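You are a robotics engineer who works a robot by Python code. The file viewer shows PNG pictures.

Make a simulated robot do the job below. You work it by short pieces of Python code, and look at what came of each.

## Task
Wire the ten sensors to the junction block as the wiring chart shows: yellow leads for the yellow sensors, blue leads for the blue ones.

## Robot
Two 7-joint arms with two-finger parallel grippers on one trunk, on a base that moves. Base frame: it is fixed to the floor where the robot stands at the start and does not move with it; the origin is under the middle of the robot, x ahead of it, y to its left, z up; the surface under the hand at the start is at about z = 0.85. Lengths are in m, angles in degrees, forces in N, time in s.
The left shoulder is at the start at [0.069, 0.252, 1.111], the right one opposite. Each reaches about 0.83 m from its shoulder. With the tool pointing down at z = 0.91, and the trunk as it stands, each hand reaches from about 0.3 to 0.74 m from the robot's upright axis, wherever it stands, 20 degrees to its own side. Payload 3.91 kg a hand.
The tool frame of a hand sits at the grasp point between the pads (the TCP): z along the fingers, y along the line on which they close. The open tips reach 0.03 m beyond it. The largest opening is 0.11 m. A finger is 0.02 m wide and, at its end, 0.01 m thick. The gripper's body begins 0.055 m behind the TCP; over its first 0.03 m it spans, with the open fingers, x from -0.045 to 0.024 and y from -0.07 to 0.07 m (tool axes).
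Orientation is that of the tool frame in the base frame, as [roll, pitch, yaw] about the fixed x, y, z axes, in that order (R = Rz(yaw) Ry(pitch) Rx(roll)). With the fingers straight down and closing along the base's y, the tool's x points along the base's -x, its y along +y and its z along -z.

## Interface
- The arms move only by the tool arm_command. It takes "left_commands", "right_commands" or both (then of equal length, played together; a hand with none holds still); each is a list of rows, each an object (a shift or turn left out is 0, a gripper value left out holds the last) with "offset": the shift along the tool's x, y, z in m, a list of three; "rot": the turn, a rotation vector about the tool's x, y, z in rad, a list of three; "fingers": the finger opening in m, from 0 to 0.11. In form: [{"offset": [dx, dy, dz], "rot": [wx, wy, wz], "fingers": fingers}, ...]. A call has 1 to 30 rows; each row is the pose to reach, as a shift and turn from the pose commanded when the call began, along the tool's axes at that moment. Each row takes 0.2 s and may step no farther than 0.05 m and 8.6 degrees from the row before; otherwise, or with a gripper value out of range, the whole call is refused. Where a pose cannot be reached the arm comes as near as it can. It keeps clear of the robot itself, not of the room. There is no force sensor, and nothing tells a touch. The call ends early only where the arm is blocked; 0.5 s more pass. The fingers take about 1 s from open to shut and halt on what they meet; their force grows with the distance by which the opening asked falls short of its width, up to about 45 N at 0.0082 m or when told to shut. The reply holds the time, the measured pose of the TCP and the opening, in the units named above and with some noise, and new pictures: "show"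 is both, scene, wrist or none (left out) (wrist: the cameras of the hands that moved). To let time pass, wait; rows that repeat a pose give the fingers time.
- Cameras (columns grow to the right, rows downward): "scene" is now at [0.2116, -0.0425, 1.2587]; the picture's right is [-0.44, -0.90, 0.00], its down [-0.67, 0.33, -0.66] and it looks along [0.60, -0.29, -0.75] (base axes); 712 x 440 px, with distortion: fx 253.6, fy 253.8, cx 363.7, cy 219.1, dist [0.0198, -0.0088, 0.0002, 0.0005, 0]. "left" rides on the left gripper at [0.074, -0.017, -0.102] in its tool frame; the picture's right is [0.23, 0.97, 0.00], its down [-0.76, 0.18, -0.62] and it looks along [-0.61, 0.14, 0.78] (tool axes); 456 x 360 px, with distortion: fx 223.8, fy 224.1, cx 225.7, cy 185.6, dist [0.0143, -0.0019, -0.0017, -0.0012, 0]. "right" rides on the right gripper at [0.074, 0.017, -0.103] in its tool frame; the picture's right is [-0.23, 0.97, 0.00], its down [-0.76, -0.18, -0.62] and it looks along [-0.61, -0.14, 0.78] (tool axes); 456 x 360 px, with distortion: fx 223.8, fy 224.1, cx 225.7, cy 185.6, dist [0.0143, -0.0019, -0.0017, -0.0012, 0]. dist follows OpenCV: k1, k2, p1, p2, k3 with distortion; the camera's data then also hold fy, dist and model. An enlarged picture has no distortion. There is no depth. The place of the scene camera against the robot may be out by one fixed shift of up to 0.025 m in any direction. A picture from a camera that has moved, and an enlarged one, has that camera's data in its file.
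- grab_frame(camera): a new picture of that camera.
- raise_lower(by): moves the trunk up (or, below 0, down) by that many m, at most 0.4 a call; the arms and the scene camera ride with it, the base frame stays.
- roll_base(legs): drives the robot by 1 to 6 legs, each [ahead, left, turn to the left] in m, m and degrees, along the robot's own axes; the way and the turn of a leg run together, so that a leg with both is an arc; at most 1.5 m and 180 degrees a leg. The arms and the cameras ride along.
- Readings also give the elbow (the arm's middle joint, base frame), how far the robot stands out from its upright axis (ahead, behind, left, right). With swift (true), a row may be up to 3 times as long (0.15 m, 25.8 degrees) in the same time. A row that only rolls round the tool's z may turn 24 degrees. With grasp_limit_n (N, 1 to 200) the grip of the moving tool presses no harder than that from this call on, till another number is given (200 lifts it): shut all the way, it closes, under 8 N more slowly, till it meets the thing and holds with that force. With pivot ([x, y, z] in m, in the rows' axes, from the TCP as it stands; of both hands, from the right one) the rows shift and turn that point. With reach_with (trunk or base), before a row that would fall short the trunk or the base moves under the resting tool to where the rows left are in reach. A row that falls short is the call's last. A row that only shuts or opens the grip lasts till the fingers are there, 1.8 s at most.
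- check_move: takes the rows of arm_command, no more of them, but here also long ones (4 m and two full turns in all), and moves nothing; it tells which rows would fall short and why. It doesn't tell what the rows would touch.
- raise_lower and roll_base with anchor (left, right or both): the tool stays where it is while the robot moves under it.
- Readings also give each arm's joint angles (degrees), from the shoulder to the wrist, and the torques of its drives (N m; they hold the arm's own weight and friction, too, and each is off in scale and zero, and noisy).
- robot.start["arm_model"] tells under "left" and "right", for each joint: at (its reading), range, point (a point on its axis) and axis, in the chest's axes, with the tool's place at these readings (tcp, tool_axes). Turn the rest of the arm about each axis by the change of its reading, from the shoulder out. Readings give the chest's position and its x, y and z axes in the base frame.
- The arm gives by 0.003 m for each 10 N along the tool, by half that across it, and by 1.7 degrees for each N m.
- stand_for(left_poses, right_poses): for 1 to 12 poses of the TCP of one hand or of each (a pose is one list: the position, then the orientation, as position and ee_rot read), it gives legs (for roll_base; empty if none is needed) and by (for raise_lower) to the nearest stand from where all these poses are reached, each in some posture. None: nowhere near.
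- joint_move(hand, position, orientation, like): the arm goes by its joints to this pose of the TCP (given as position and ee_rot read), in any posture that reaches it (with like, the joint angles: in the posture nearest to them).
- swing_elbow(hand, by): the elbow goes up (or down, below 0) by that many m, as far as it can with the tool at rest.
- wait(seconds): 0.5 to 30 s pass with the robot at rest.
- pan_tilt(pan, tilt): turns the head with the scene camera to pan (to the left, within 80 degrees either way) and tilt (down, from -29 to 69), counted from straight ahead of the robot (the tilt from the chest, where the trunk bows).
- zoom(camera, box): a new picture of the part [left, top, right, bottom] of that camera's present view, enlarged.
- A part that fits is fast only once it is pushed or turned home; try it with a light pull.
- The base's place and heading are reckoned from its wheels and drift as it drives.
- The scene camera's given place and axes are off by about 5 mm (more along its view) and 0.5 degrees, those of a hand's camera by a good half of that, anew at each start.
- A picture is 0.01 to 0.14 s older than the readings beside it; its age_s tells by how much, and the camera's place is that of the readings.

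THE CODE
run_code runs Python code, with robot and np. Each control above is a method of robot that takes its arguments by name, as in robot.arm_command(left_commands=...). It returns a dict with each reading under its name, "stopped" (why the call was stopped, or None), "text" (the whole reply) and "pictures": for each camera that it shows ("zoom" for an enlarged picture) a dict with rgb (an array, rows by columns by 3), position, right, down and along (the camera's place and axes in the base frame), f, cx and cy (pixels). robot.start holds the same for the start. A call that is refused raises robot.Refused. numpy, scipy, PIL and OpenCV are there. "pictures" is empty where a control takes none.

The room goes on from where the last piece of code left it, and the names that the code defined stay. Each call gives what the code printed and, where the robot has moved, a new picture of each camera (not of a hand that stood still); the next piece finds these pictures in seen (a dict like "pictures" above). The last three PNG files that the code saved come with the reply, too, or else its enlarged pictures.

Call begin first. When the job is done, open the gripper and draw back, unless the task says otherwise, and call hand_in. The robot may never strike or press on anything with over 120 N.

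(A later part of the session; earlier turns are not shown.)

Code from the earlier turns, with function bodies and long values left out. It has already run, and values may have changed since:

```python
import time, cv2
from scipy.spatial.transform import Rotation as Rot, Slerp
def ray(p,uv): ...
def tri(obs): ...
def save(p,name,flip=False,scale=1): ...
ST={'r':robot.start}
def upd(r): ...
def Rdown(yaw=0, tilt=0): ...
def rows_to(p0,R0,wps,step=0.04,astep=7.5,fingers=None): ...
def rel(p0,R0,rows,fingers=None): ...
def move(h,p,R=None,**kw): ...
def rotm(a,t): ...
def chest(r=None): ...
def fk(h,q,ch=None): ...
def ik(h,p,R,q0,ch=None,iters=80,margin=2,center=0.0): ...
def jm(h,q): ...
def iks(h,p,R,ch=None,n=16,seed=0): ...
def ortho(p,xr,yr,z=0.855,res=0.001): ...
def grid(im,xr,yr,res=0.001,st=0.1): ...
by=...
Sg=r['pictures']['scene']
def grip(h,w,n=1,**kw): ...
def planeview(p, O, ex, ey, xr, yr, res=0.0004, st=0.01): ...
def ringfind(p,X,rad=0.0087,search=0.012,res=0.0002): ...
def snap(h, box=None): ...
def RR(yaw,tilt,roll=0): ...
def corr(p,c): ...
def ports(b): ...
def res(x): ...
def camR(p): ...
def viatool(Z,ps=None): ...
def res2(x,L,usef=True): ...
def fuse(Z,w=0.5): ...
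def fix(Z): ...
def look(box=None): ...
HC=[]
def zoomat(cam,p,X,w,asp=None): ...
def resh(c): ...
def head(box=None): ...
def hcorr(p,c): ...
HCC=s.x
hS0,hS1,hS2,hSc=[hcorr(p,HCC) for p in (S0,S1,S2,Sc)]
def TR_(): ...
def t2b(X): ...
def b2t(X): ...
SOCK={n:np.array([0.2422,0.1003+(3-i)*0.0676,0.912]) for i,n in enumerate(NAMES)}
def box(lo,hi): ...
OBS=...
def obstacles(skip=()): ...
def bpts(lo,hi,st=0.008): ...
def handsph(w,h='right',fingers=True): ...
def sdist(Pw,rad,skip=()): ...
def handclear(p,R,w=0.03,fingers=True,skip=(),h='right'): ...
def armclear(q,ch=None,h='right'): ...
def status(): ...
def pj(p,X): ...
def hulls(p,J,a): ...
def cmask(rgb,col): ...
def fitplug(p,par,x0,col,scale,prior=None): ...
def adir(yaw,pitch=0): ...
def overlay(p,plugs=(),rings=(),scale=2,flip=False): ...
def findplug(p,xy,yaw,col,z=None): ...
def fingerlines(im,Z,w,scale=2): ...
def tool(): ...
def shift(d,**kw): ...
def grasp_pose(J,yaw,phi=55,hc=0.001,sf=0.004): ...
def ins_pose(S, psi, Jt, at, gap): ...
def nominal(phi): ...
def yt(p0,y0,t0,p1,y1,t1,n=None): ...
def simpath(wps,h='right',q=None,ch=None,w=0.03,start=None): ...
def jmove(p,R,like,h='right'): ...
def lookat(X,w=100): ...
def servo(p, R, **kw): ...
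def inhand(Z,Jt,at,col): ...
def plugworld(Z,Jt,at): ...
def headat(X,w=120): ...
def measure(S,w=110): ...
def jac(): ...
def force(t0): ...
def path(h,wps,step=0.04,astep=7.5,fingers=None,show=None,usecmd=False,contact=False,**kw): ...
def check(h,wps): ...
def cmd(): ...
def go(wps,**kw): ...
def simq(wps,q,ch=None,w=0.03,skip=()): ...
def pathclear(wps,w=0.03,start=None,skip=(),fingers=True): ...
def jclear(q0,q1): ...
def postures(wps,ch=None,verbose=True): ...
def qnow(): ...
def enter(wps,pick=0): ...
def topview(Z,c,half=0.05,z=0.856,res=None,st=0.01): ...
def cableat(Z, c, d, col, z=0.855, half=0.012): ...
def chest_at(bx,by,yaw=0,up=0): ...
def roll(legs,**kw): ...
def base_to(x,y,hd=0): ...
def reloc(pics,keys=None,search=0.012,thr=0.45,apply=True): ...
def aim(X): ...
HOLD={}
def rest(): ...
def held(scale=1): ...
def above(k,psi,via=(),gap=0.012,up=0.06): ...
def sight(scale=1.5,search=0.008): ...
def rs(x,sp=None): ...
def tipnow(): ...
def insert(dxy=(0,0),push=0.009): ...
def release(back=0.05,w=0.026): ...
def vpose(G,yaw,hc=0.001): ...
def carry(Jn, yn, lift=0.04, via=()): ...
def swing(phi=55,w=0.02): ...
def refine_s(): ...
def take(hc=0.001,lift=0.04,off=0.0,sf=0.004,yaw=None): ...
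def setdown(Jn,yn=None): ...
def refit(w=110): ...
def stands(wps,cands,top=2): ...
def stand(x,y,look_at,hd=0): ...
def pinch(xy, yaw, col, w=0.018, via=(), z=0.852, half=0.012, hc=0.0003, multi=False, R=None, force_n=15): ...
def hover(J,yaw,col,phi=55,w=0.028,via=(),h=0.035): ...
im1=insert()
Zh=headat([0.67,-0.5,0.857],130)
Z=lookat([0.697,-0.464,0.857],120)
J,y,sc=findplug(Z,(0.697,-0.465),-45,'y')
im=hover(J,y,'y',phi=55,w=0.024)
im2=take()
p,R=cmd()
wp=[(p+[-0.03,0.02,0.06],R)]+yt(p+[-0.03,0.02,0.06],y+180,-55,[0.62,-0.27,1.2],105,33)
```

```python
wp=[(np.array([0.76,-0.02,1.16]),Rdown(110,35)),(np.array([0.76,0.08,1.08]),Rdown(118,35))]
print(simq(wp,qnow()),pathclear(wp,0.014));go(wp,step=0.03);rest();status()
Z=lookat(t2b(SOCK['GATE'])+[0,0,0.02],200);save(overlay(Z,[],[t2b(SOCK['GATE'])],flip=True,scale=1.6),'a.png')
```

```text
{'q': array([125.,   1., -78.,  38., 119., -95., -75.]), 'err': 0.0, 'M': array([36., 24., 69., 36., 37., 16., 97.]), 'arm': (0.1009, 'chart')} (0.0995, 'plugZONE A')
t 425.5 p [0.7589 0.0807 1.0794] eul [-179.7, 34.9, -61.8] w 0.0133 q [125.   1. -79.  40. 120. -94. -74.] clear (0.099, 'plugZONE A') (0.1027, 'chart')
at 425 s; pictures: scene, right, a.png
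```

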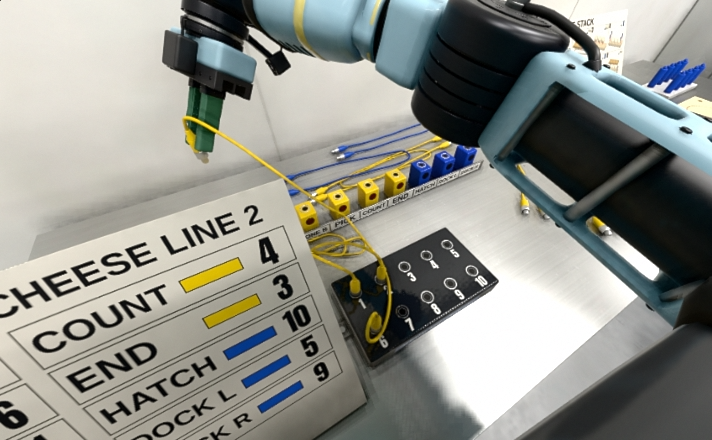

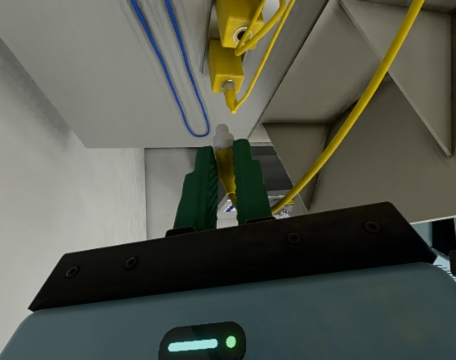

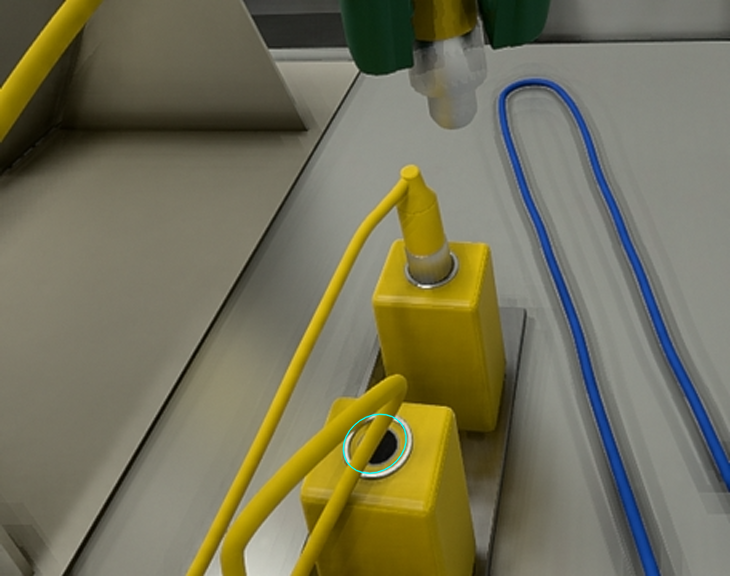

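```python
G=t2b(SOCK['GATE']);VV=[lookat(G+[0,-0.02,0.03],260)]
for p,R in [([0.72,0.03,1.09],Rdown(92,30)),([0.78,0.04,1.02],Rdown(128,35))]:
    wp=[(np.array(p),R)];print(simq(wp,qnow()),pathclear(wp,0.014));go(wp,step=0.03);rest();VV.append(lookat(G+[0,-0.02,0.03],260))
def axisline(Z,X,im,scale,hgt=0.08):
    for z in np.arange(0,hgt+1e-6,0.02):
        uv=(pj(Z,(X+[0,0,z])[None])[0]+0.5)*scale;cv2.circle(im,(int(uv[0]),int(uv[1])),2,(255,0,0),-1)
    return im
save(np.hstack([axisline(Z,G,overlay(Z,[],[G],scale=1),1)[::-1,::-1] for Z in VV]),'a.png')
print([Z['position'] for Z in VV])
```

```text
{'q': array([127.,  22., -81.,  79., 113., -78., -34.]), 'err': 0.0, 'M': array([ 43.,  33.,  66.,  55.,  45.,  28., 113.]), 'arm': (0.1288, 'chart')} (0.0947, 'chart')
{'q': array([ 122.,   -9.,  -81.,   12.,  117., -105., -102.]), 'err': 0.0001, 'M': array([44., 14., 65., 10., 45., 10., 70.]), 'arm': (0.0597, 'chart')} (0.0527, 'plugZONE A')
[array([ 0.8013, -0.0373,  1.1201]), array([ 0.7057, -0.0899,  1.1414]), array([ 0.841 , -0.0674,  1.0611])]
at 430 s; pictures: scene, right, a.png
```

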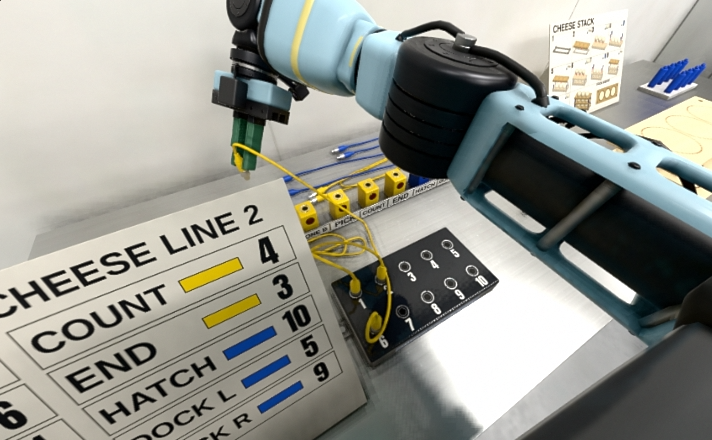

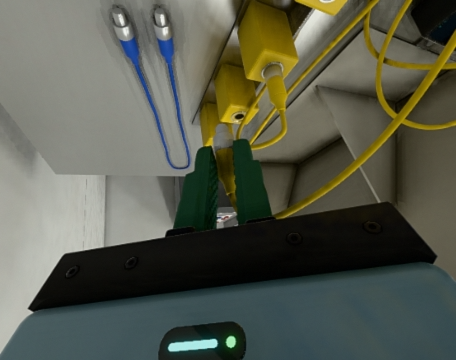

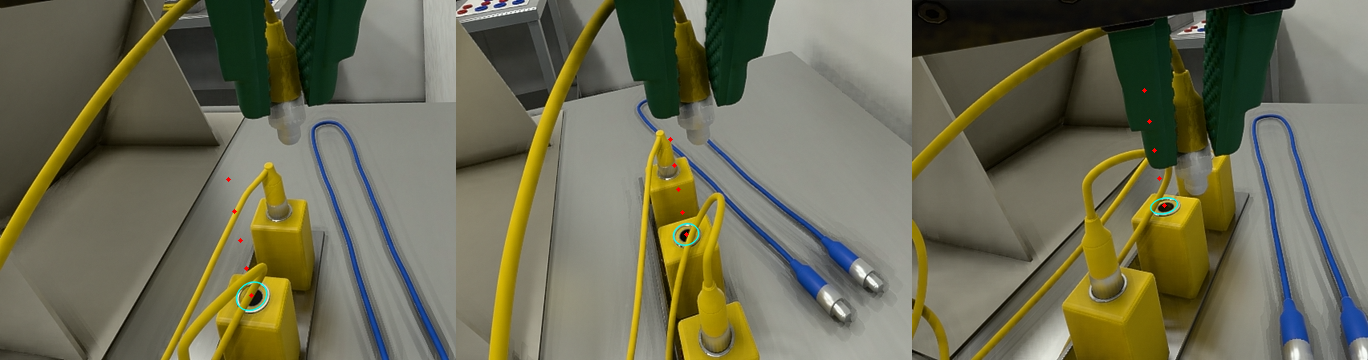

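```python
uf=lambda u,v:(455-u,359-v)
X,e=tri([(VV[0],uf(263,267)),(VV[1],uf(265,197))]);print(b2t(X)-SOCK['GATE'],e)
def carve(pics,lo,hi,st=0.002):
    g=np.stack(np.meshgrid(*[np.arange(l,h,st) for l,h in zip(lo,hi)],indexing='ij'),-1).reshape(-1,3);return g
# follow view-2's cable pixels to view 1 along epipolar lines
im=overlay(VV[0],scale=1);im3=overlay(VV[2],scale=1)
for i,(u,v) in enumerate([(253,250),(259,222),(265,197),(250,202),(240,220),(231,240),(222,280)]):
    d=ray(VV[1],uf(u,v))[0];o=VV[1]['position'];zs=np.arange(0.88,1.021,0.02)
    P=o+d*((zs-o[2])/d[2])[:,None]
    for I,Z in((im,VV[0]),(im3,VV[2])):
        uv=pj(Z,P);col=[(255,0,0),(0,255,0),(0,0,255),(255,0,255),(0,255,255),(255,255,255),(0,0,0)][i]
        cv2.polylines(I,[uv.astype(np.int32)],False,col,1)
        for q in uv: cv2.circle(I,(int(q[0]),int(q[1])),2,col,-1)
    print(i,[(b2t(p)-SOCK['GATE']).round(3).tolist() for p in P[2:6]])
save(np.hstack([im[::-1,::-1],im3[::-1,::-1]]),'a.png',scale=1.5)
```

```text
[ 0.0216 -0.026   0.0508] [0.0010058602750099331, 0.0010058602750097885]
0 [[0.011, -0.023, 0.007], [0.008, -0.04, 0.027], [0.005, -0.056, 0.047], [0.002, -0.072, 0.067]]
1 [[0.021, -0.004, 0.007], [0.017, -0.022, 0.027], [0.014, -0.04, 0.047], [0.01, -0.058, 0.067]]
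2 [[0.032, 0.016, 0.007], [0.027, -0.004, 0.027], [0.023, -0.024, 0.047], [0.018, -0.043, 0.067]]
3 [[0.02, 0.015, 0.007], [0.016, -0.004, 0.027], [0.013, -0.024, 0.047], [0.009, -0.044, 0.067]]
4 [[0.009, 0.002, 0.007], [0.006, -0.016, 0.027], [0.004, -0.035, 0.047], [0.001, -0.053, 0.067]]
5 [[-0.001, -0.011, 0.007], [-0.003, -0.029, 0.027], [-0.004, -0.046, 0.047], [-0.006, -0.063, 0.067]]
6 [[-0.013, -0.037, 0.007], [-0.013, -0.052, 0.027], [-0.014, -0.067, 0.047], [-0.015, -0.082, 0.067]]
at 430 s; pictures: a.png
```

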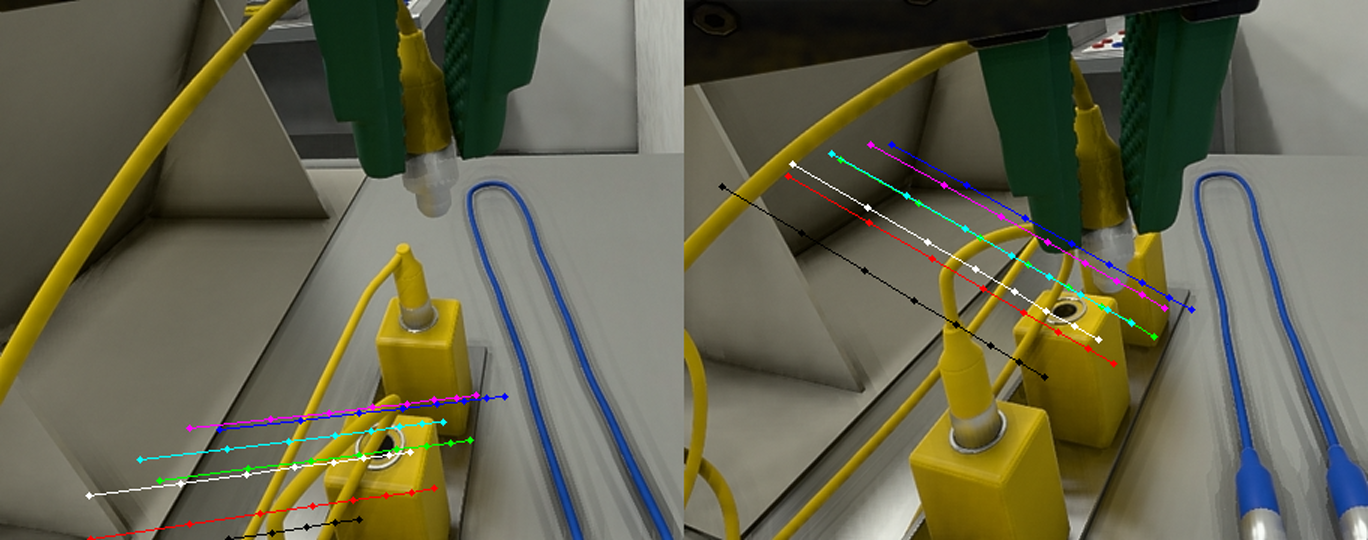

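```python
S=t2b(SOCK['GATE']);pi,Ri=ins_pose(S,110,HOLD['Jt'],HOLD['at'],0.012)
via=[(pi+[0.01,-0.02,0.1],Ri),(pi+[0,0.02,0.08],Ri),(pi+[0,0.02,0.008],Ri)]
im=above('GATE',110,via=via,up=0.002);save(im,'a.png')
```

```text
{'q': array([109.,  12., -80.,  69., 108., -74., -57.]), 'err': 0.0, 'M': array([48., 28., 67., 41., 46., 21., 92.]), 'arm': (0.0702, 'chart')} (0.0299, 'GATE') (0.0191, 'plugZONE A')
t 433.8 p [0.7128 0.096  0.9745] eul [-180.0, 35.0, -69.7] w 0.0133 q [116.  13. -86.  70. 116. -73. -57.] clear (0.0312, 'GATE') (0.0834, 'chart')
ring [ 1.3 -1.   0. ] 0.72 tip-ring mm [-1.3 -0.8 13. ] tilt [ 0.  -0.1]
at 434 s; pictures: scene, right, a.png
```

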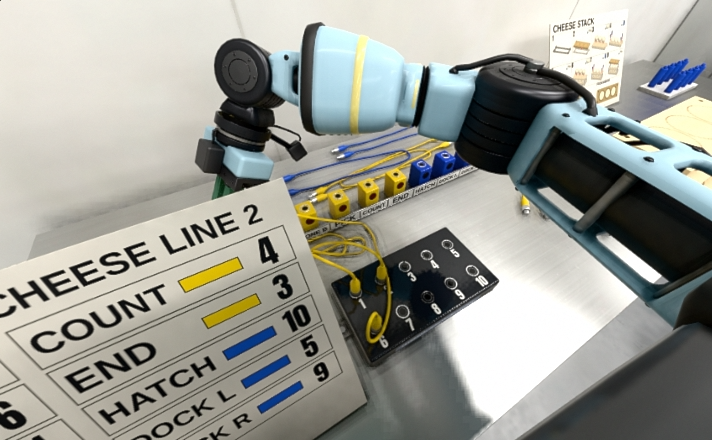

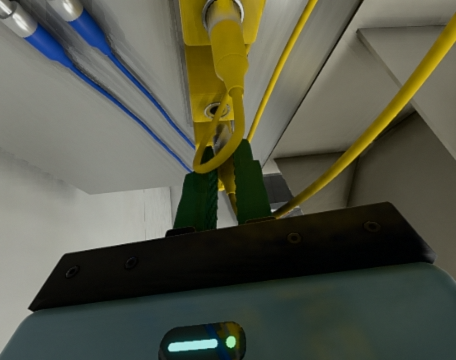

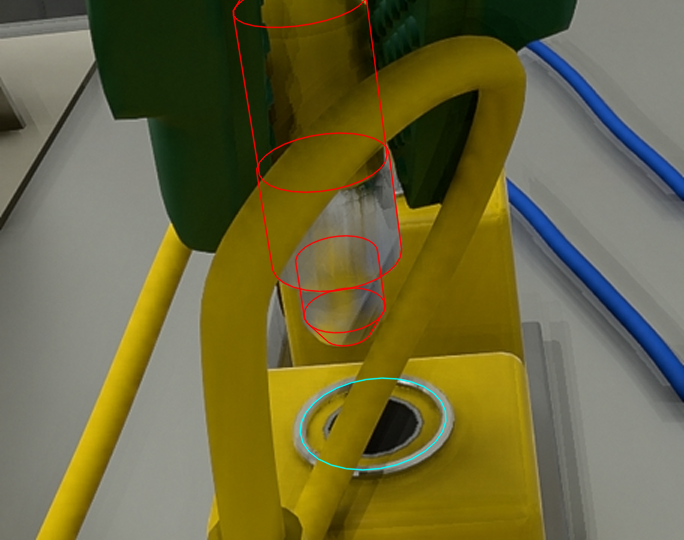

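```python
im1=insert();im2=release(w=0.024,back=0.06);status()
p,R=cmd()
go([(p+[0.01,-0.02,0.06],R)]);rest();Z=lookat(t2b(SOCK['GATE'])+[0,0,0.02],240)
save(np.hstack([im1,im2,Z['rgb'][::-1,::-1]]),'a.png')
go([(np.array([0.76,-0.15,1.12]),Rdown(105,20)),(np.array([0.72,-0.35,1.12]),Rdown(100,0))],fingers=0.06);status()
```

```text
('in', [-0.4, 1.2, -4.1], [-0.7, -1.3, 7.4])
('push', [-0.5, 0.7, -10.5], [-0.4, -1.8, 18.0])
('pull', [-0.7, 0.3, -9.5], [-3.3, -1.2, -9.2])
seated and fast: True
t 443.5 p [0.7258 0.0641 0.9993] eul [179.8, 34.9, -70.1] w 0.024 q [118.  16. -83.  69. 117. -77. -59.] clear (0.0182, 'plugZONE A') (0.1092, 'chart')
t 447.8 p [ 0.7198 -0.3517  1.1211] eul [179.9, 0.2, -79.7] w 0.06 q [ 139.   51.  -91.   74.   99. -109.  -76.] clear (0.178, 'DOCK L') (0.2215, 'table')
at 448 s; pictures: scene, right, a.png
```

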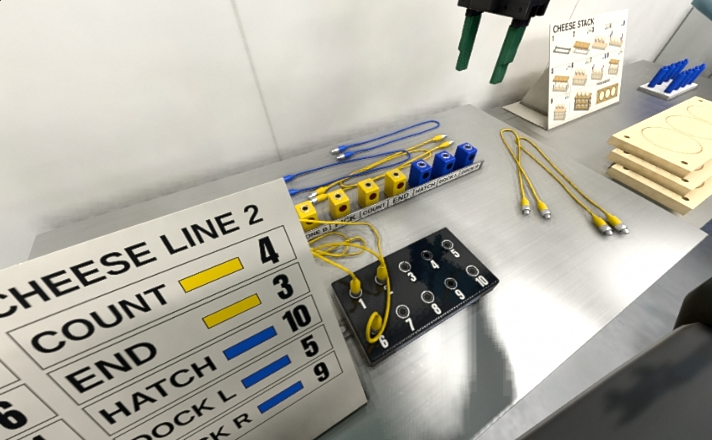

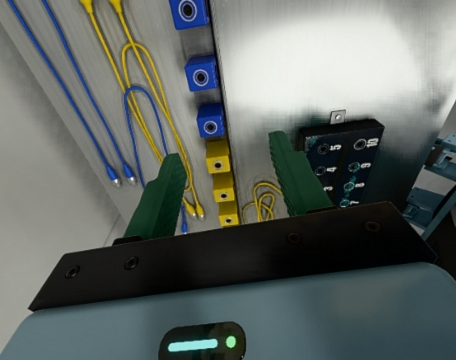

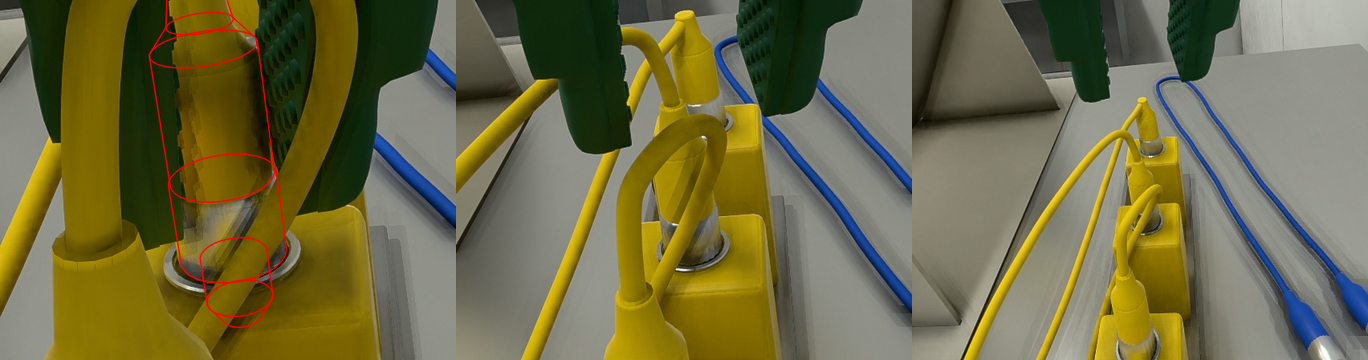

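```python
go([(np.array([0.66,-0.3,1.15]),Rdown(80,0))])
stand(0.21,-0.33,[0.68,-0.45,0.87]);status()
Zh=headat([0.8,-0.66,0.855],160);save(topview(Zh,(0.8,-0.66),0.1,st=0.02,z=0.853),'a.png')
```

```text
base [0.2063, -0.3301, 0.1] [0.559, 0.296, 0.545, 0.572]
reloc ['ZONE B', 'PICK', 'COUNT', 'END', 3, 4, 5] shift [ 0.4 -2. ] turn -0.07 rms 0.14
t 454.6 p [ 0.7066 -0.6779  1.1502] eul [-180.0, 0.1, -99.7] w 0.06 q [ 146.   54.  -92.   90.  107. -111.  -42.] clear (0.0909, 'sign') (0.1589, 'sign')
at 455 s; pictures: scene, right, left, a.png
```

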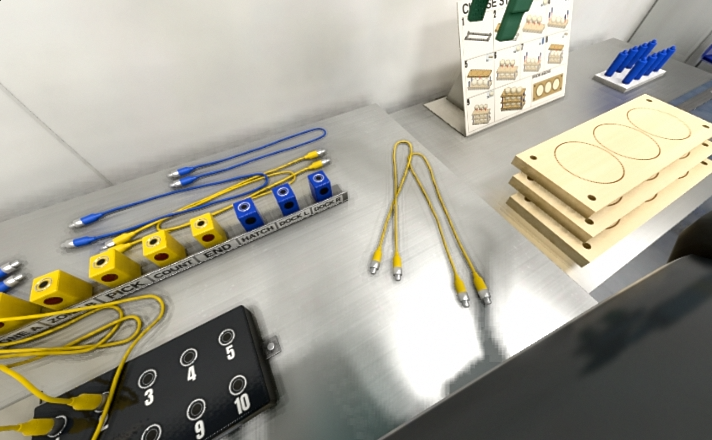

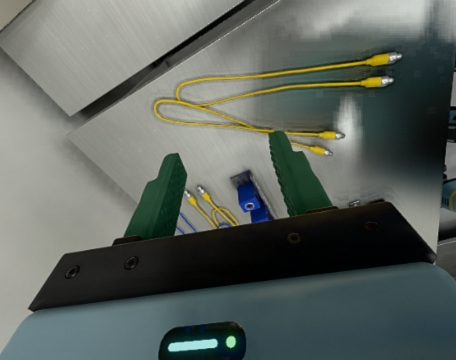

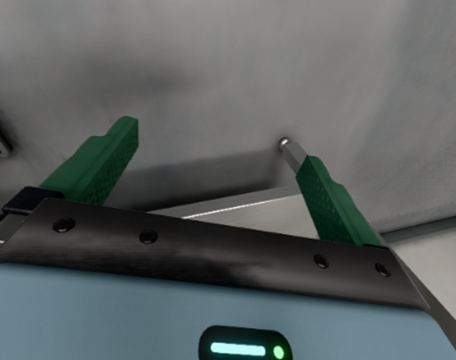

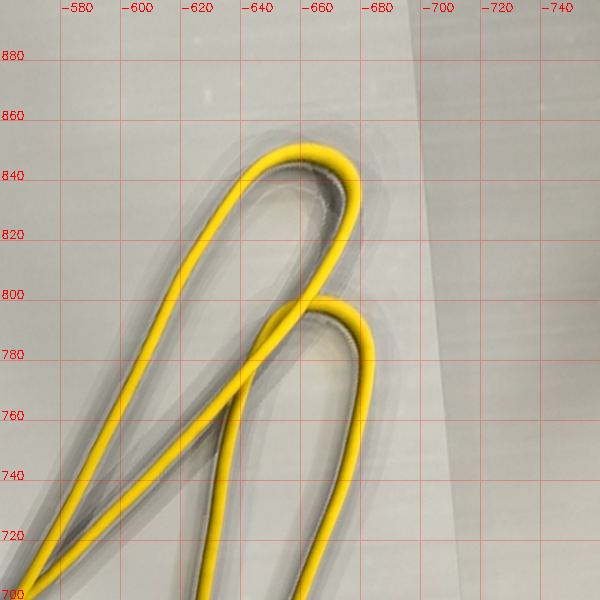

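```python
H=head();hSg=hcorr(Sg,HCC)
print('sign BL',[b2t(v) if i==0 else v for i,v in enumerate(tri([(hS0,(493,107)),(hSc,(570,230)),(H,(466,135))]))])
print('sign BR',[b2t(v) if i==0 else v for i,v in enumerate(tri([(hS0,(562,87)),(H,(565,96))]))])
print('sign TL',[b2t(v) if i==0 else v for i,v in enumerate(tri([(hSc,(568,154)),(hcorr(HC[0]['full'],HCC),(0,0))][:1]+[(H,(457,2))]))])
print('cheese',[b2t(tri([(hS0,a),(H,b)])[0]) for a,b in [((539,108),(513,161)),((592,137),(589,214)),((627,75),(646,95))]])
```

```text
sign BL [array([ 0.2973, -0.761 ,  0.808 ]), [0.0031978532921727947, 0.0038386301044672226, 0.0033386221079699002]]
sign BR [array([ 0.3234, -1.2609,  0.7658]), [0.002085635283255149, 0.0020856352832554154]]
sign TL [array([ 0.4648, -0.7821,  1.0558]), [0.00025203982144454765, 0.0002520398214447637]]
cheese [array([ 0.0958, -0.6499,  0.9111]), array([-0.0491, -0.686 ,  0.8847]), array([ 0.1065, -1.1583,  0.8983])]
at 455 s; pictures: none, as the robot has not moved
```

```python
OBS['sign']=box([0.25,-1.3,0.8],[0.5,-0.70,1.12]);OBS['cheese']=box([-0.09,-1.2,0.8],[0.13,-0.62,0.93])
Z=pinch((0.845,-0.668),58,'y',w=0.013,z=0.853,force_n=20);status()
p,R=cmd()
wp=[(p+[-0.02,0.015,0.1],R),(np.array([0.72,-0.56,1.17]),Rdown(40,20)),(np.array([0.66,-0.47,1.29]),Rdown(10,45))]
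print(simq(wp,qnow()),pathclear(wp,0.004));go(wp,step=0.03);rest();status()
aim([0.65,-0.47,1.02])
```

```text
{'q': array([ 118.,   38., -100.,   62.,   94.,  -81.,  -34.]), 'err': 0.0, 'M': array([ 26.,  61.,  47.,  56.,  59.,   8., 132.]), 'arm': (0.0691, 'sign')} (0.0413, 'table') (0.0718, 'sign')
[(array([ 0.8458, -0.6685,  0.853 ]), np.float64(4.4))]
width 0.0026
t 461.3 p [ 0.8453 -0.6683  0.8804] eul [179.9, -0.2, -121.9] w 0.0026 q [ 118.   38. -101.   62.   95.  -81.  -34.] clear (0.0003, 'table') (0.0697, 'sign')
{'q': array([155.,  40., -74., 113.,  91., -96.,  66.]), 'err': 0.0, 'M': array([ 15.,  63.,  48.,  31.,  58.,  19., 106.]), 'arm': (0.0726, 'sign')} (0.0174, 'table')
t 465.9 p [ 0.6609 -0.4685  1.2899] eul [-180.0, 44.9, -169.8] w 0.0031 q [158.  40. -77. 112.  92. -94.  65.] clear (0.3479, 'wall') (0.2134, 'table')
at 468 s; pictures: scene, right, 895_zoom.png
```

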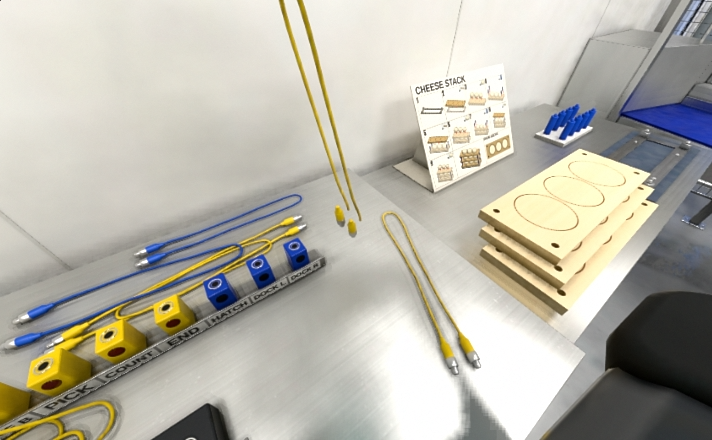

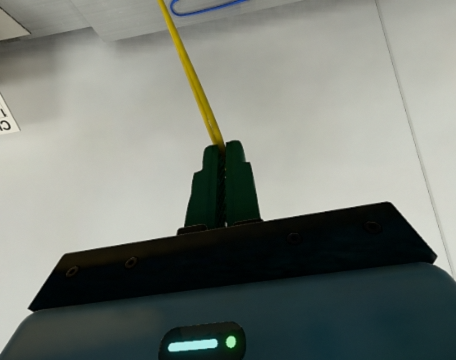

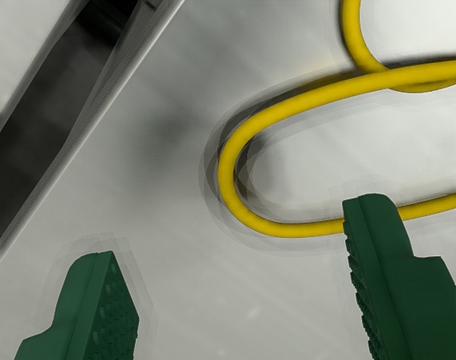

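```python
upd(robot.wait(seconds=4))
a=head([290,160,420,260]);upd(robot.wait(seconds=0.5));b=head([290,160,420,260])
save(np.hstack([a['rgb'],b['rgb']]),'a.png')
```

```text
at 476 s; pictures: scene, a.png
```

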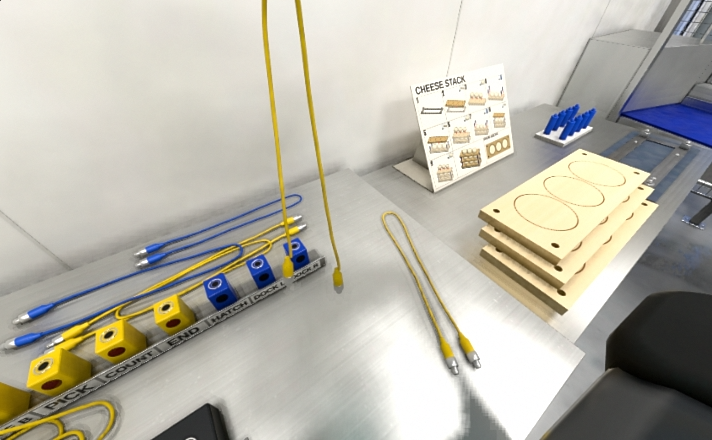

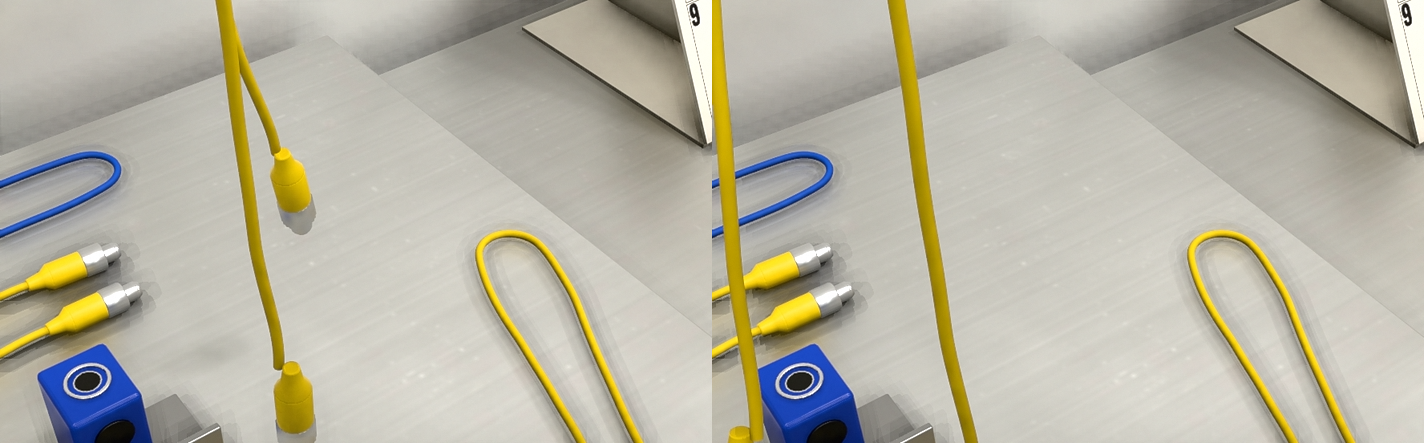

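```python
def Ry(a): return Rot.from_euler('y',a,degrees=True).as_matrix()
R1_=Ry(-35)@Rdown(85,0)
wp=[(np.array([0.64,-0.46,1.27]),Ry(-40)@Rdown(45,0)),(np.array([0.63,-0.45,1.2]),R1_)]
print(simq(wp,qnow()),check('right',wp));go(wp,step=0.015,astep=5);upd(robot.wait(seconds=2));status()
save(head(),'a.png')
bx,by,bh=ST['r']['robot x, y, heading']
r=roll([[-0.01-bx,-0.17-by,0]],anchor='right');status()
aim([0.6,-0.4,0.95]);reloc([headat(t2b([0.14,-0.06,0.9]),300)])
```

```text
{'q': array([ 151.,   35.,  -78.,  122.,   94., -100.,    1.]), 'err': 0.0, 'M': array([ 13.,  58.,  69.,  22.,  70.,  12., 115.]), 'arm': (0.2134, 'table')} right hand would fall short: row 1 (row 1: the arm would meet the robot's body; short by 0.002 m and 3.0 degrees; another posture of the arm reaches the last pose; with reach_with the robot looks for a place from which the rows are in reach)
Traceback (most recent call last):
  File "code91", line 5, in <module>
    print(simq(wp,qnow()),check('right',wp));go(wp,step=0.015,astep=5);upd(robot.wait(seconds=2));status()
                                             ~~^^^^^^^^^^^^^^^^^^^^^^^
  File "code38", line 13, in go
    if not t.startswith('every row'): raise RuntimeError(t)
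                                      ^^^^^^^^^^^^^^^^^^^^^
RuntimeError: right hand would fall short: row 1 (row 1: the arm would meet the robot's body; short by 0.002 m and 3.0 degrees; another posture of the arm reaches the last pose; with reach_with the robot looks for a place from which the rows are in reach)
at 479 s; pictures: scene
```

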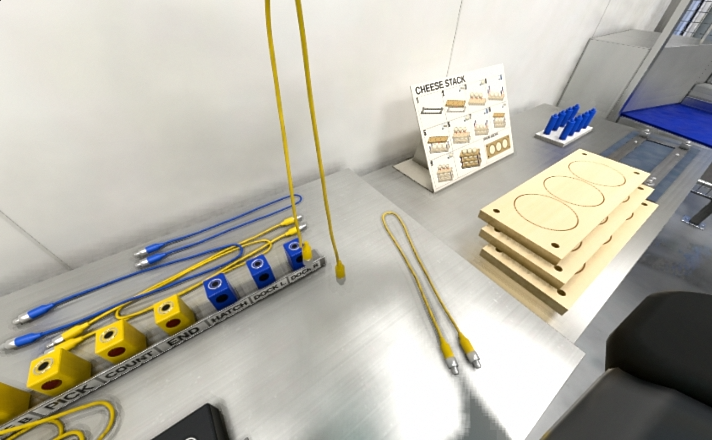

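```python
bx,by,bh=ST['r']['robot x, y, heading']
r=roll([[0.03-bx,-0.2-by,0]],anchor='right');status()
print(check('right',wp));go(wp,step=0.015,astep=5);upd(robot.wait(seconds=2));status()
aim([0.6,-0.4,0.95]);reloc([headat(t2b([0.14,-0.06,0.9]),300)])
```

```text
base [0.0318, -0.1971, 0.3] [0.66, 0.297, 0.545, 0.526]
t 486.9 p [ 0.662  -0.4671  1.2896] eul [-179.9, 44.9, -169.8] w 0.0031 q [147.  42. -80.  80.  84. -84.  29.] clear (0.3467, 'wall') (0.2913, 'table')
every row is in reach
t 493.0 p [ 0.629  -0.4487  1.2   ] eul [-145.0, 3.0, -94.3] w 0.0031 q [145.  44. -86.  93.  84. -88. -36.] clear (0.2744, 'DOCK R') (0.2796, 'cheese')
reloc ['ZONE B', 'PICK', 'COUNT', 'END', 'HATCH', 'DOCK L', 'DOCK R', 3, 4, 5, 9, 10] shift [0.2 0.3] turn 0.01 rms 0.28
at 495 s; pictures: scene, right, left, 928_zoom.png
```

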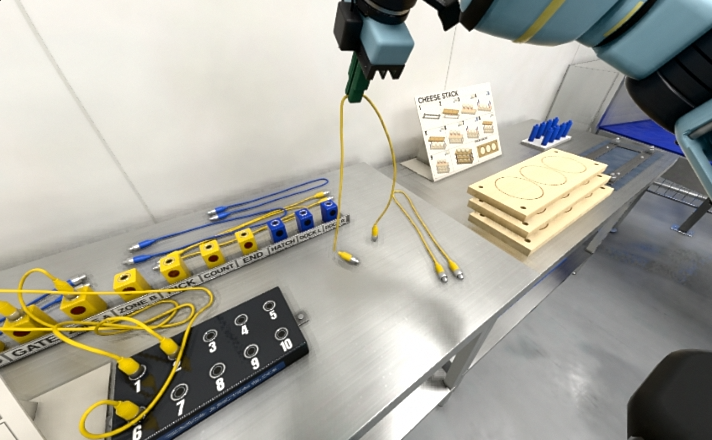

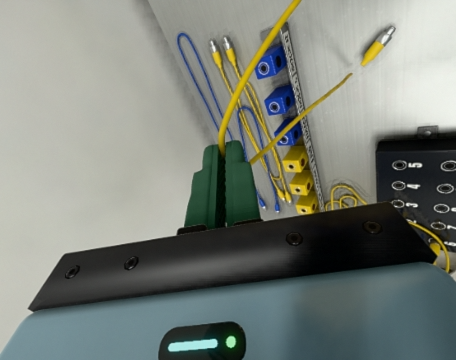

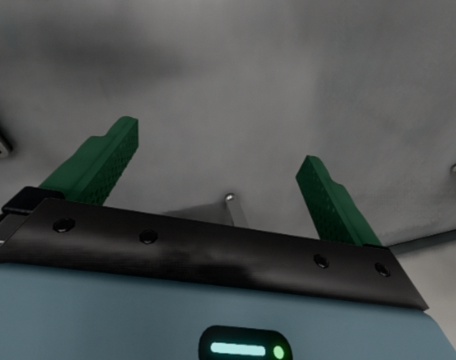

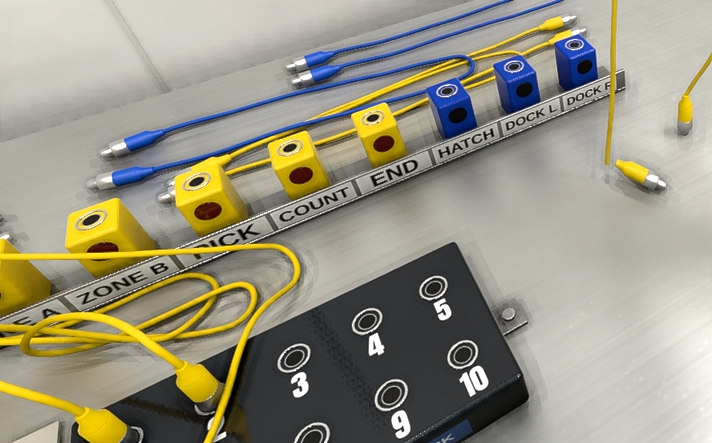

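```python
upd(robot.wait(seconds=2))
a=head([310,210,400,280]);b=look([320,10,420,100]);upd(robot.wait(seconds=0.5));c=head([310,210,400,280])
print(a['rgb'].shape,b['rgb'].shape)
save(np.hstack([cv2.resize(x['rgb'],(460,360)) for x in (a,b,c)]),'a.png')
```

```text
(443, 712, 3) (360, 456, 3)
at 500 s; pictures: scene, a.png
```

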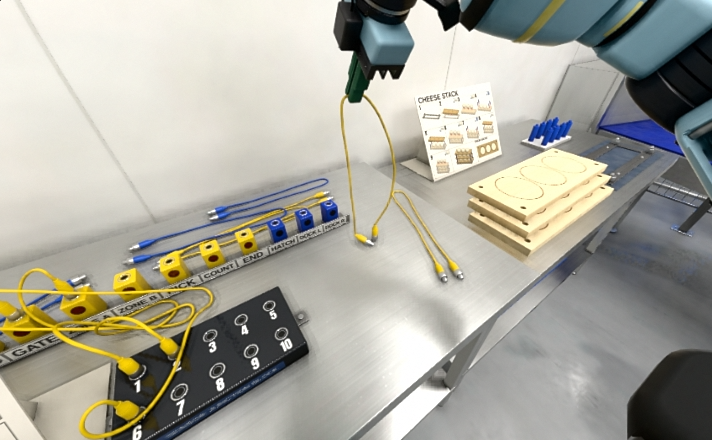

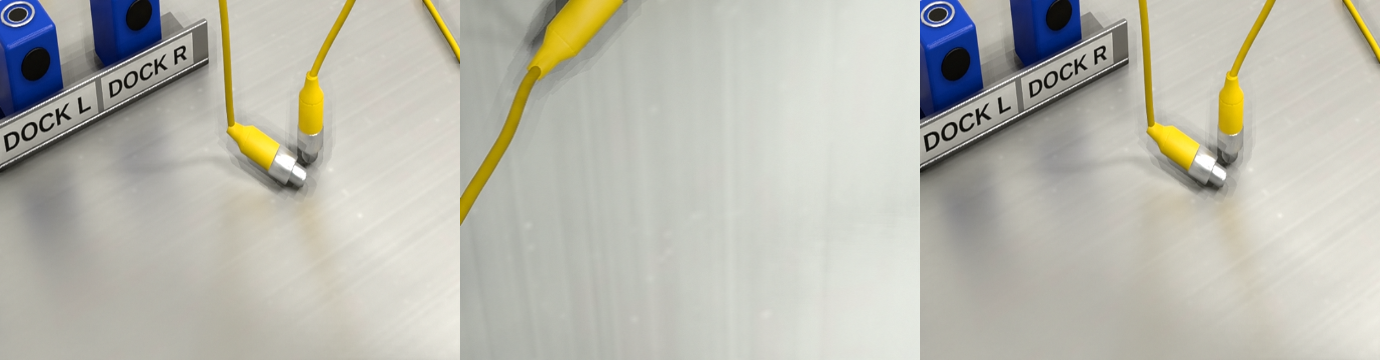

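```python
wp=[(np.array([0.54,-0.41,1.17]),Ry(-20)@Rdown(70,0)),(np.array([0.45,-0.35,1.08]),Rdown(55,0)),(np.array([0.39,-0.29,0.96]),Rdown(50,0)),(np.array([0.37,-0.24,0.9]),Rdown(50,0))]
print(simq(wp,qnow()),pathclear(wp,0.004),check('right',wp));go(wp,step=0.02,astep=5);upd(robot.wait(seconds=1));status()
Zh=headat([0.58,-0.42,0.857],200);save(topview(Zh,(0.56,-0.42),0.14,st=0.05),'a.png')
```

```text
{'q': array([ 124.,   21., -101.,  126.,   89.,  -79.,   55.]), 'err': 0.0, 'M': array([ 24.,  44.,  46.,  15.,  52.,  15., 117.]), 'arm': (0.1736, 'block')} (0.02, 'table') every row is in reach
t 507.2 p [ 0.3689 -0.2404  0.9011] eul [179.9, -0.1, -129.9] w 0.0031 q [ 124.   21. -101.  126.   90.  -79.   55.] clear (0.0211, 'table') (0.1742, 'block')
at 507 s; pictures: scene, right, a.png
```

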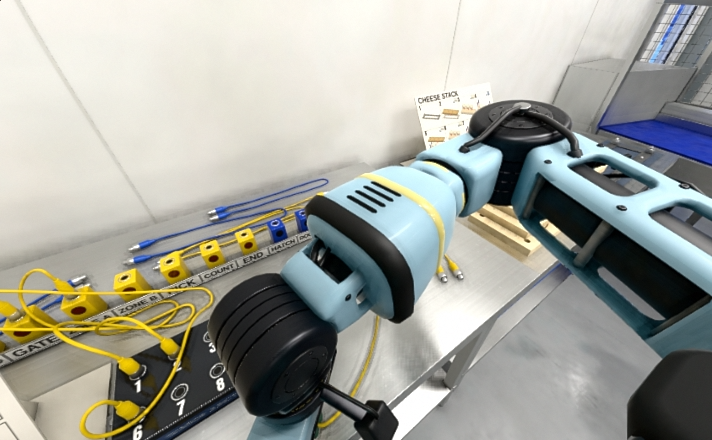

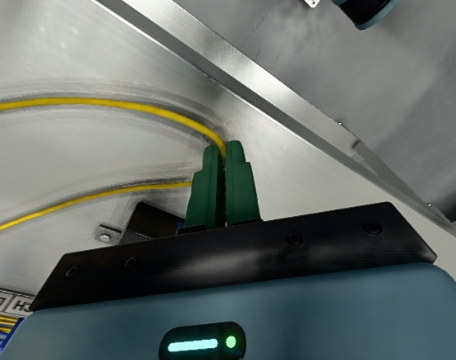

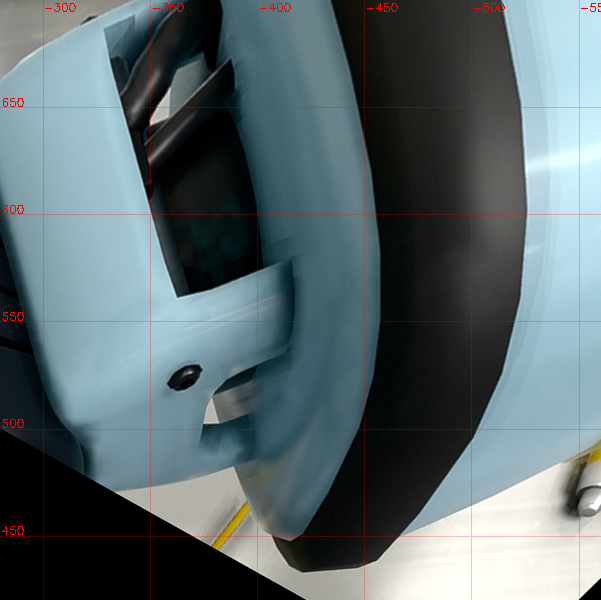

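```python
shift([0,0.01,-0.017],step=0.01);grip('right',0.02,grasp_limit_n=200);shift([0,0,0.08],step=0.02)
go([(np.array([0.55,-0.41,1.03]),Rdown(135,-20))],fingers=0.1);rest();status()
Z=look([70,0,390,220]);save(topview(Z,(0.58,-0.42),0.1,st=0.02),'a.png')
```

```text
t 513.4 p [ 0.5502 -0.4113  1.0316] eul [-179.9, -19.8, -45.0] w 0.1005 q [137.  40. -98. 108.  87. -97. -68.] clear (0.1499, 'table') (0.2467, 'cheese')
at 513 s; pictures: scene, right, a.png
```

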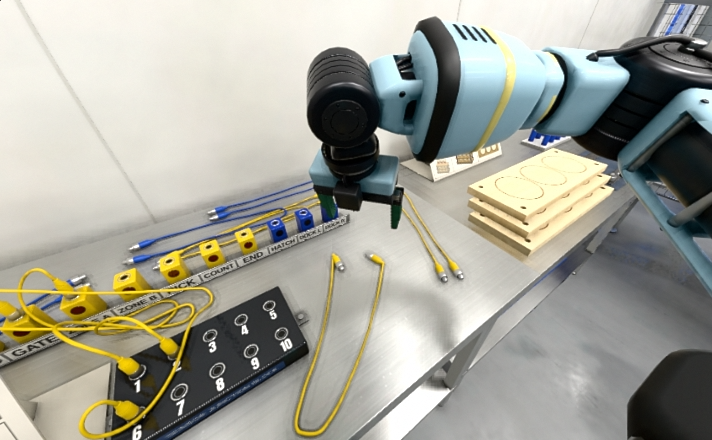

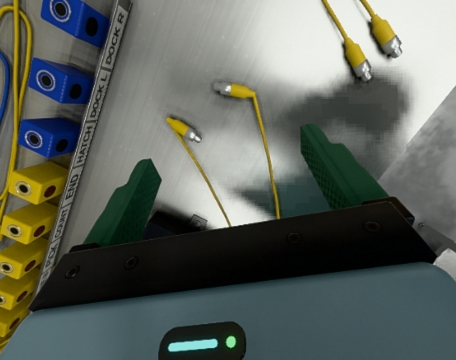

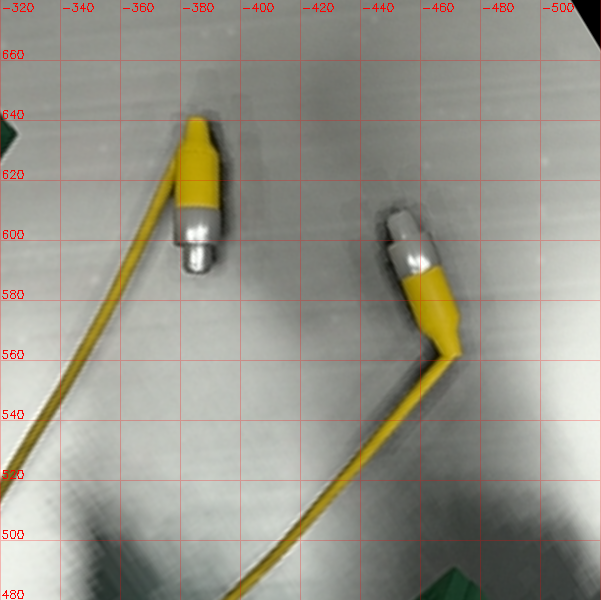

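```python
fa=findplug(Z,(0.59,-0.461),22,'y');fb=findplug(Z,(0.611,-0.386),180,'y');print(fa,fb);Jb_t=b2t(fb[0]);yb=fb[1];Ja_t=b2t(fa[0])
pg,Rg=grasp_pose(fa[0],fa[1],55);pi,Ri=ins_pose(t2b(SOCK[3]),25,*nominal(55),0)
w=[(pg+[0,0,0.2],Rdown(fa[1]+180,-30)),(pg+[0,0,0.09],Rg),(pg,Rg),(pg+[0,0,0.08],Rg)]+yt(pg+[0,0,0.08],fa[1]+180,-55,pi+[0,0,0.08],25,35)+[(pi,Ri)]
stands(w,[(0.0,-0.1),(-0.05,-0.1),(-0.03,-0.2)],top=2)
w2=w[:4]+yt(pg+[0,0,0.08],fa[1]+180,-55,pi+[0,0,0.08],385,35)+[(pi,Ri)]
stands(w2,[(-0.03,-0.15)],top=2)
```

```text
(array([ 0.589 , -0.4602,  0.8575]), 20.06449774583156, np.float64(0.54)) (array([ 0.6096, -0.3856,  0.8575]), 179.04610621792713, np.float64(0.61))
(0.0, -0.1) [([125, 67, -75, 102, 89, -80, -165], [118, 31, -93, 115, 57, -70, 65], 0.0, [43, 54, 54, 23, 65, 14, 9], 0.0854, 5), ([125, 67, -75, 102, -91, 80, 15], [168, 17, -145, 103, -37, 35, 170], 0.0104, [2, 40, 2, 23, 29, 13, 2], 0.0854, -20)]
(-0.05, -0.1) [([126, 60, -77, 90, 88, -79, -170], [118, 28, -92, 104, 59, -66, 57], 0.0, [44, 51, 55, 34, 66, 16, 5], 0.0854, 3), ([126, 60, -77, 90, -92, 79, 10], [163, 14, -145, 92, -33, 34, 170], 0.0145, [7, 37, 2, 34, 35, 14, 2], 0.0854, -28)]
(-0.03, -0.2) [([128, 53, -80, 100, 85, -79, -152], [120, 13, -95, 97, 59, -69, 66], 0.0, [42, 36, 52, 26, 65, 14, 24], 0.0854, 14), ([127, 53, -79, 100, -96, 80, 28], [165, -1, -145, 88, -19, 31, 170], 0.0211, [5, 22, 2, 26, 16, 14, 2], 0.0854, -41)]
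(-0.03, -0.15) [([126, 59, -78, 98, -94, 80, 20], [124, 21, -100, 103, -119, 64, -113], 0.0, [36, 42, 47, 30, 24, 22, 54], 0.0854, 14), ([127, 59, -79, 98, 86, -79, -160], [159, 59, -145, 108, 94, -21, -170], 0.0446, [11, 76, 2, 30, 70, 49, 2], 0.0854, -88)]
at 513 s; pictures: none, as the robot has not moved
```

```python
stand(-0.02,-0.21,[0.58,-0.3,0.87]);J=t2b(Ja_t);y=fa[1]
im=hover(J,y,'y',phi=55,w=0.026,via=[(np.array([0.56,-0.45,1.03]),Rdown(175,-40))])
im2=take();save(np.hstack([im,im2]),'a.png');status()
p,R=cmd();pi,Ri=ins_pose(t2b(SOCK[3]),25,HOLD['Jt'],HOLD['at'],0.012)
im=above(3,25,via=[(p+[0,0,0.05],R)]+yt(p+[0,0,0.05],HOLD['yaw']+180,-55,pi+[0,-0.03,0.08],25,35));save(im,'b.png')
```

```text
base [-0.0194, -0.2104, 0.0] [0.575, 0.297, 0.545, 0.508]
reloc ['ZONE B', 'PICK', 'COUNT', 'END', 'HATCH', 'DOCK L', 'DOCK R', 3, 4, 5, 7, 8, 9, 10] shift [ 0.4 -0.4] turn -0.08 rms 0.36
{'q': array([ 106.,   63.,  -99.,  114.,   25.,  -36., -113.]), 'err': 0.0, 'M': array([32., 64., 47., 24., 82., 21., 49.]), 'arm': (0.0854, 'table')} (0.036, 'table') (0.1284, 'label')
plug [ 0.5906 -0.4608  0.8575] 20.4 0.58 w 0.0263
pre-grip [-0.1  0.3 32.7] [ 0.571 -0.009  0.821] 0.59 dz -0.2
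width 0.0131
ds -0.3 finger corner at s 3.9
t 523.4 p [ 0.5643 -0.471   0.9154] eul [179.9, -55.2, 20.5] w 0.0131 q [ 116.   64. -105.  117.   31.  -37. -115.] clear (0.0401, 'table') (0.1243, 'table')
{'q': array([118.,  11., -98.,  96.,  56., -67.,  69.]), 'err': 0.0, 'M': array([41., 34., 43., 25., 63., 17., 50.]), 'arm': (0.1369, 'block')} (0.0208, 'plug2') (0.0161, 'plug2')
t 532.2 p [ 0.5287 -0.1467  0.947 ] eul [179.9, 34.9, -155.1] w 0.0131 q [116.  11. -90.  97.  56. -74.  66.] clear (0.019, 'plug2') (0.1649, 'block')
ring [-0.5  0.3  0. ] 0.76 tip-ring mm [-2.4  1.3 11.5] tilt [0.1 0.1]
at 532 s; pictures: scene, right, left, a.png, b.png
```

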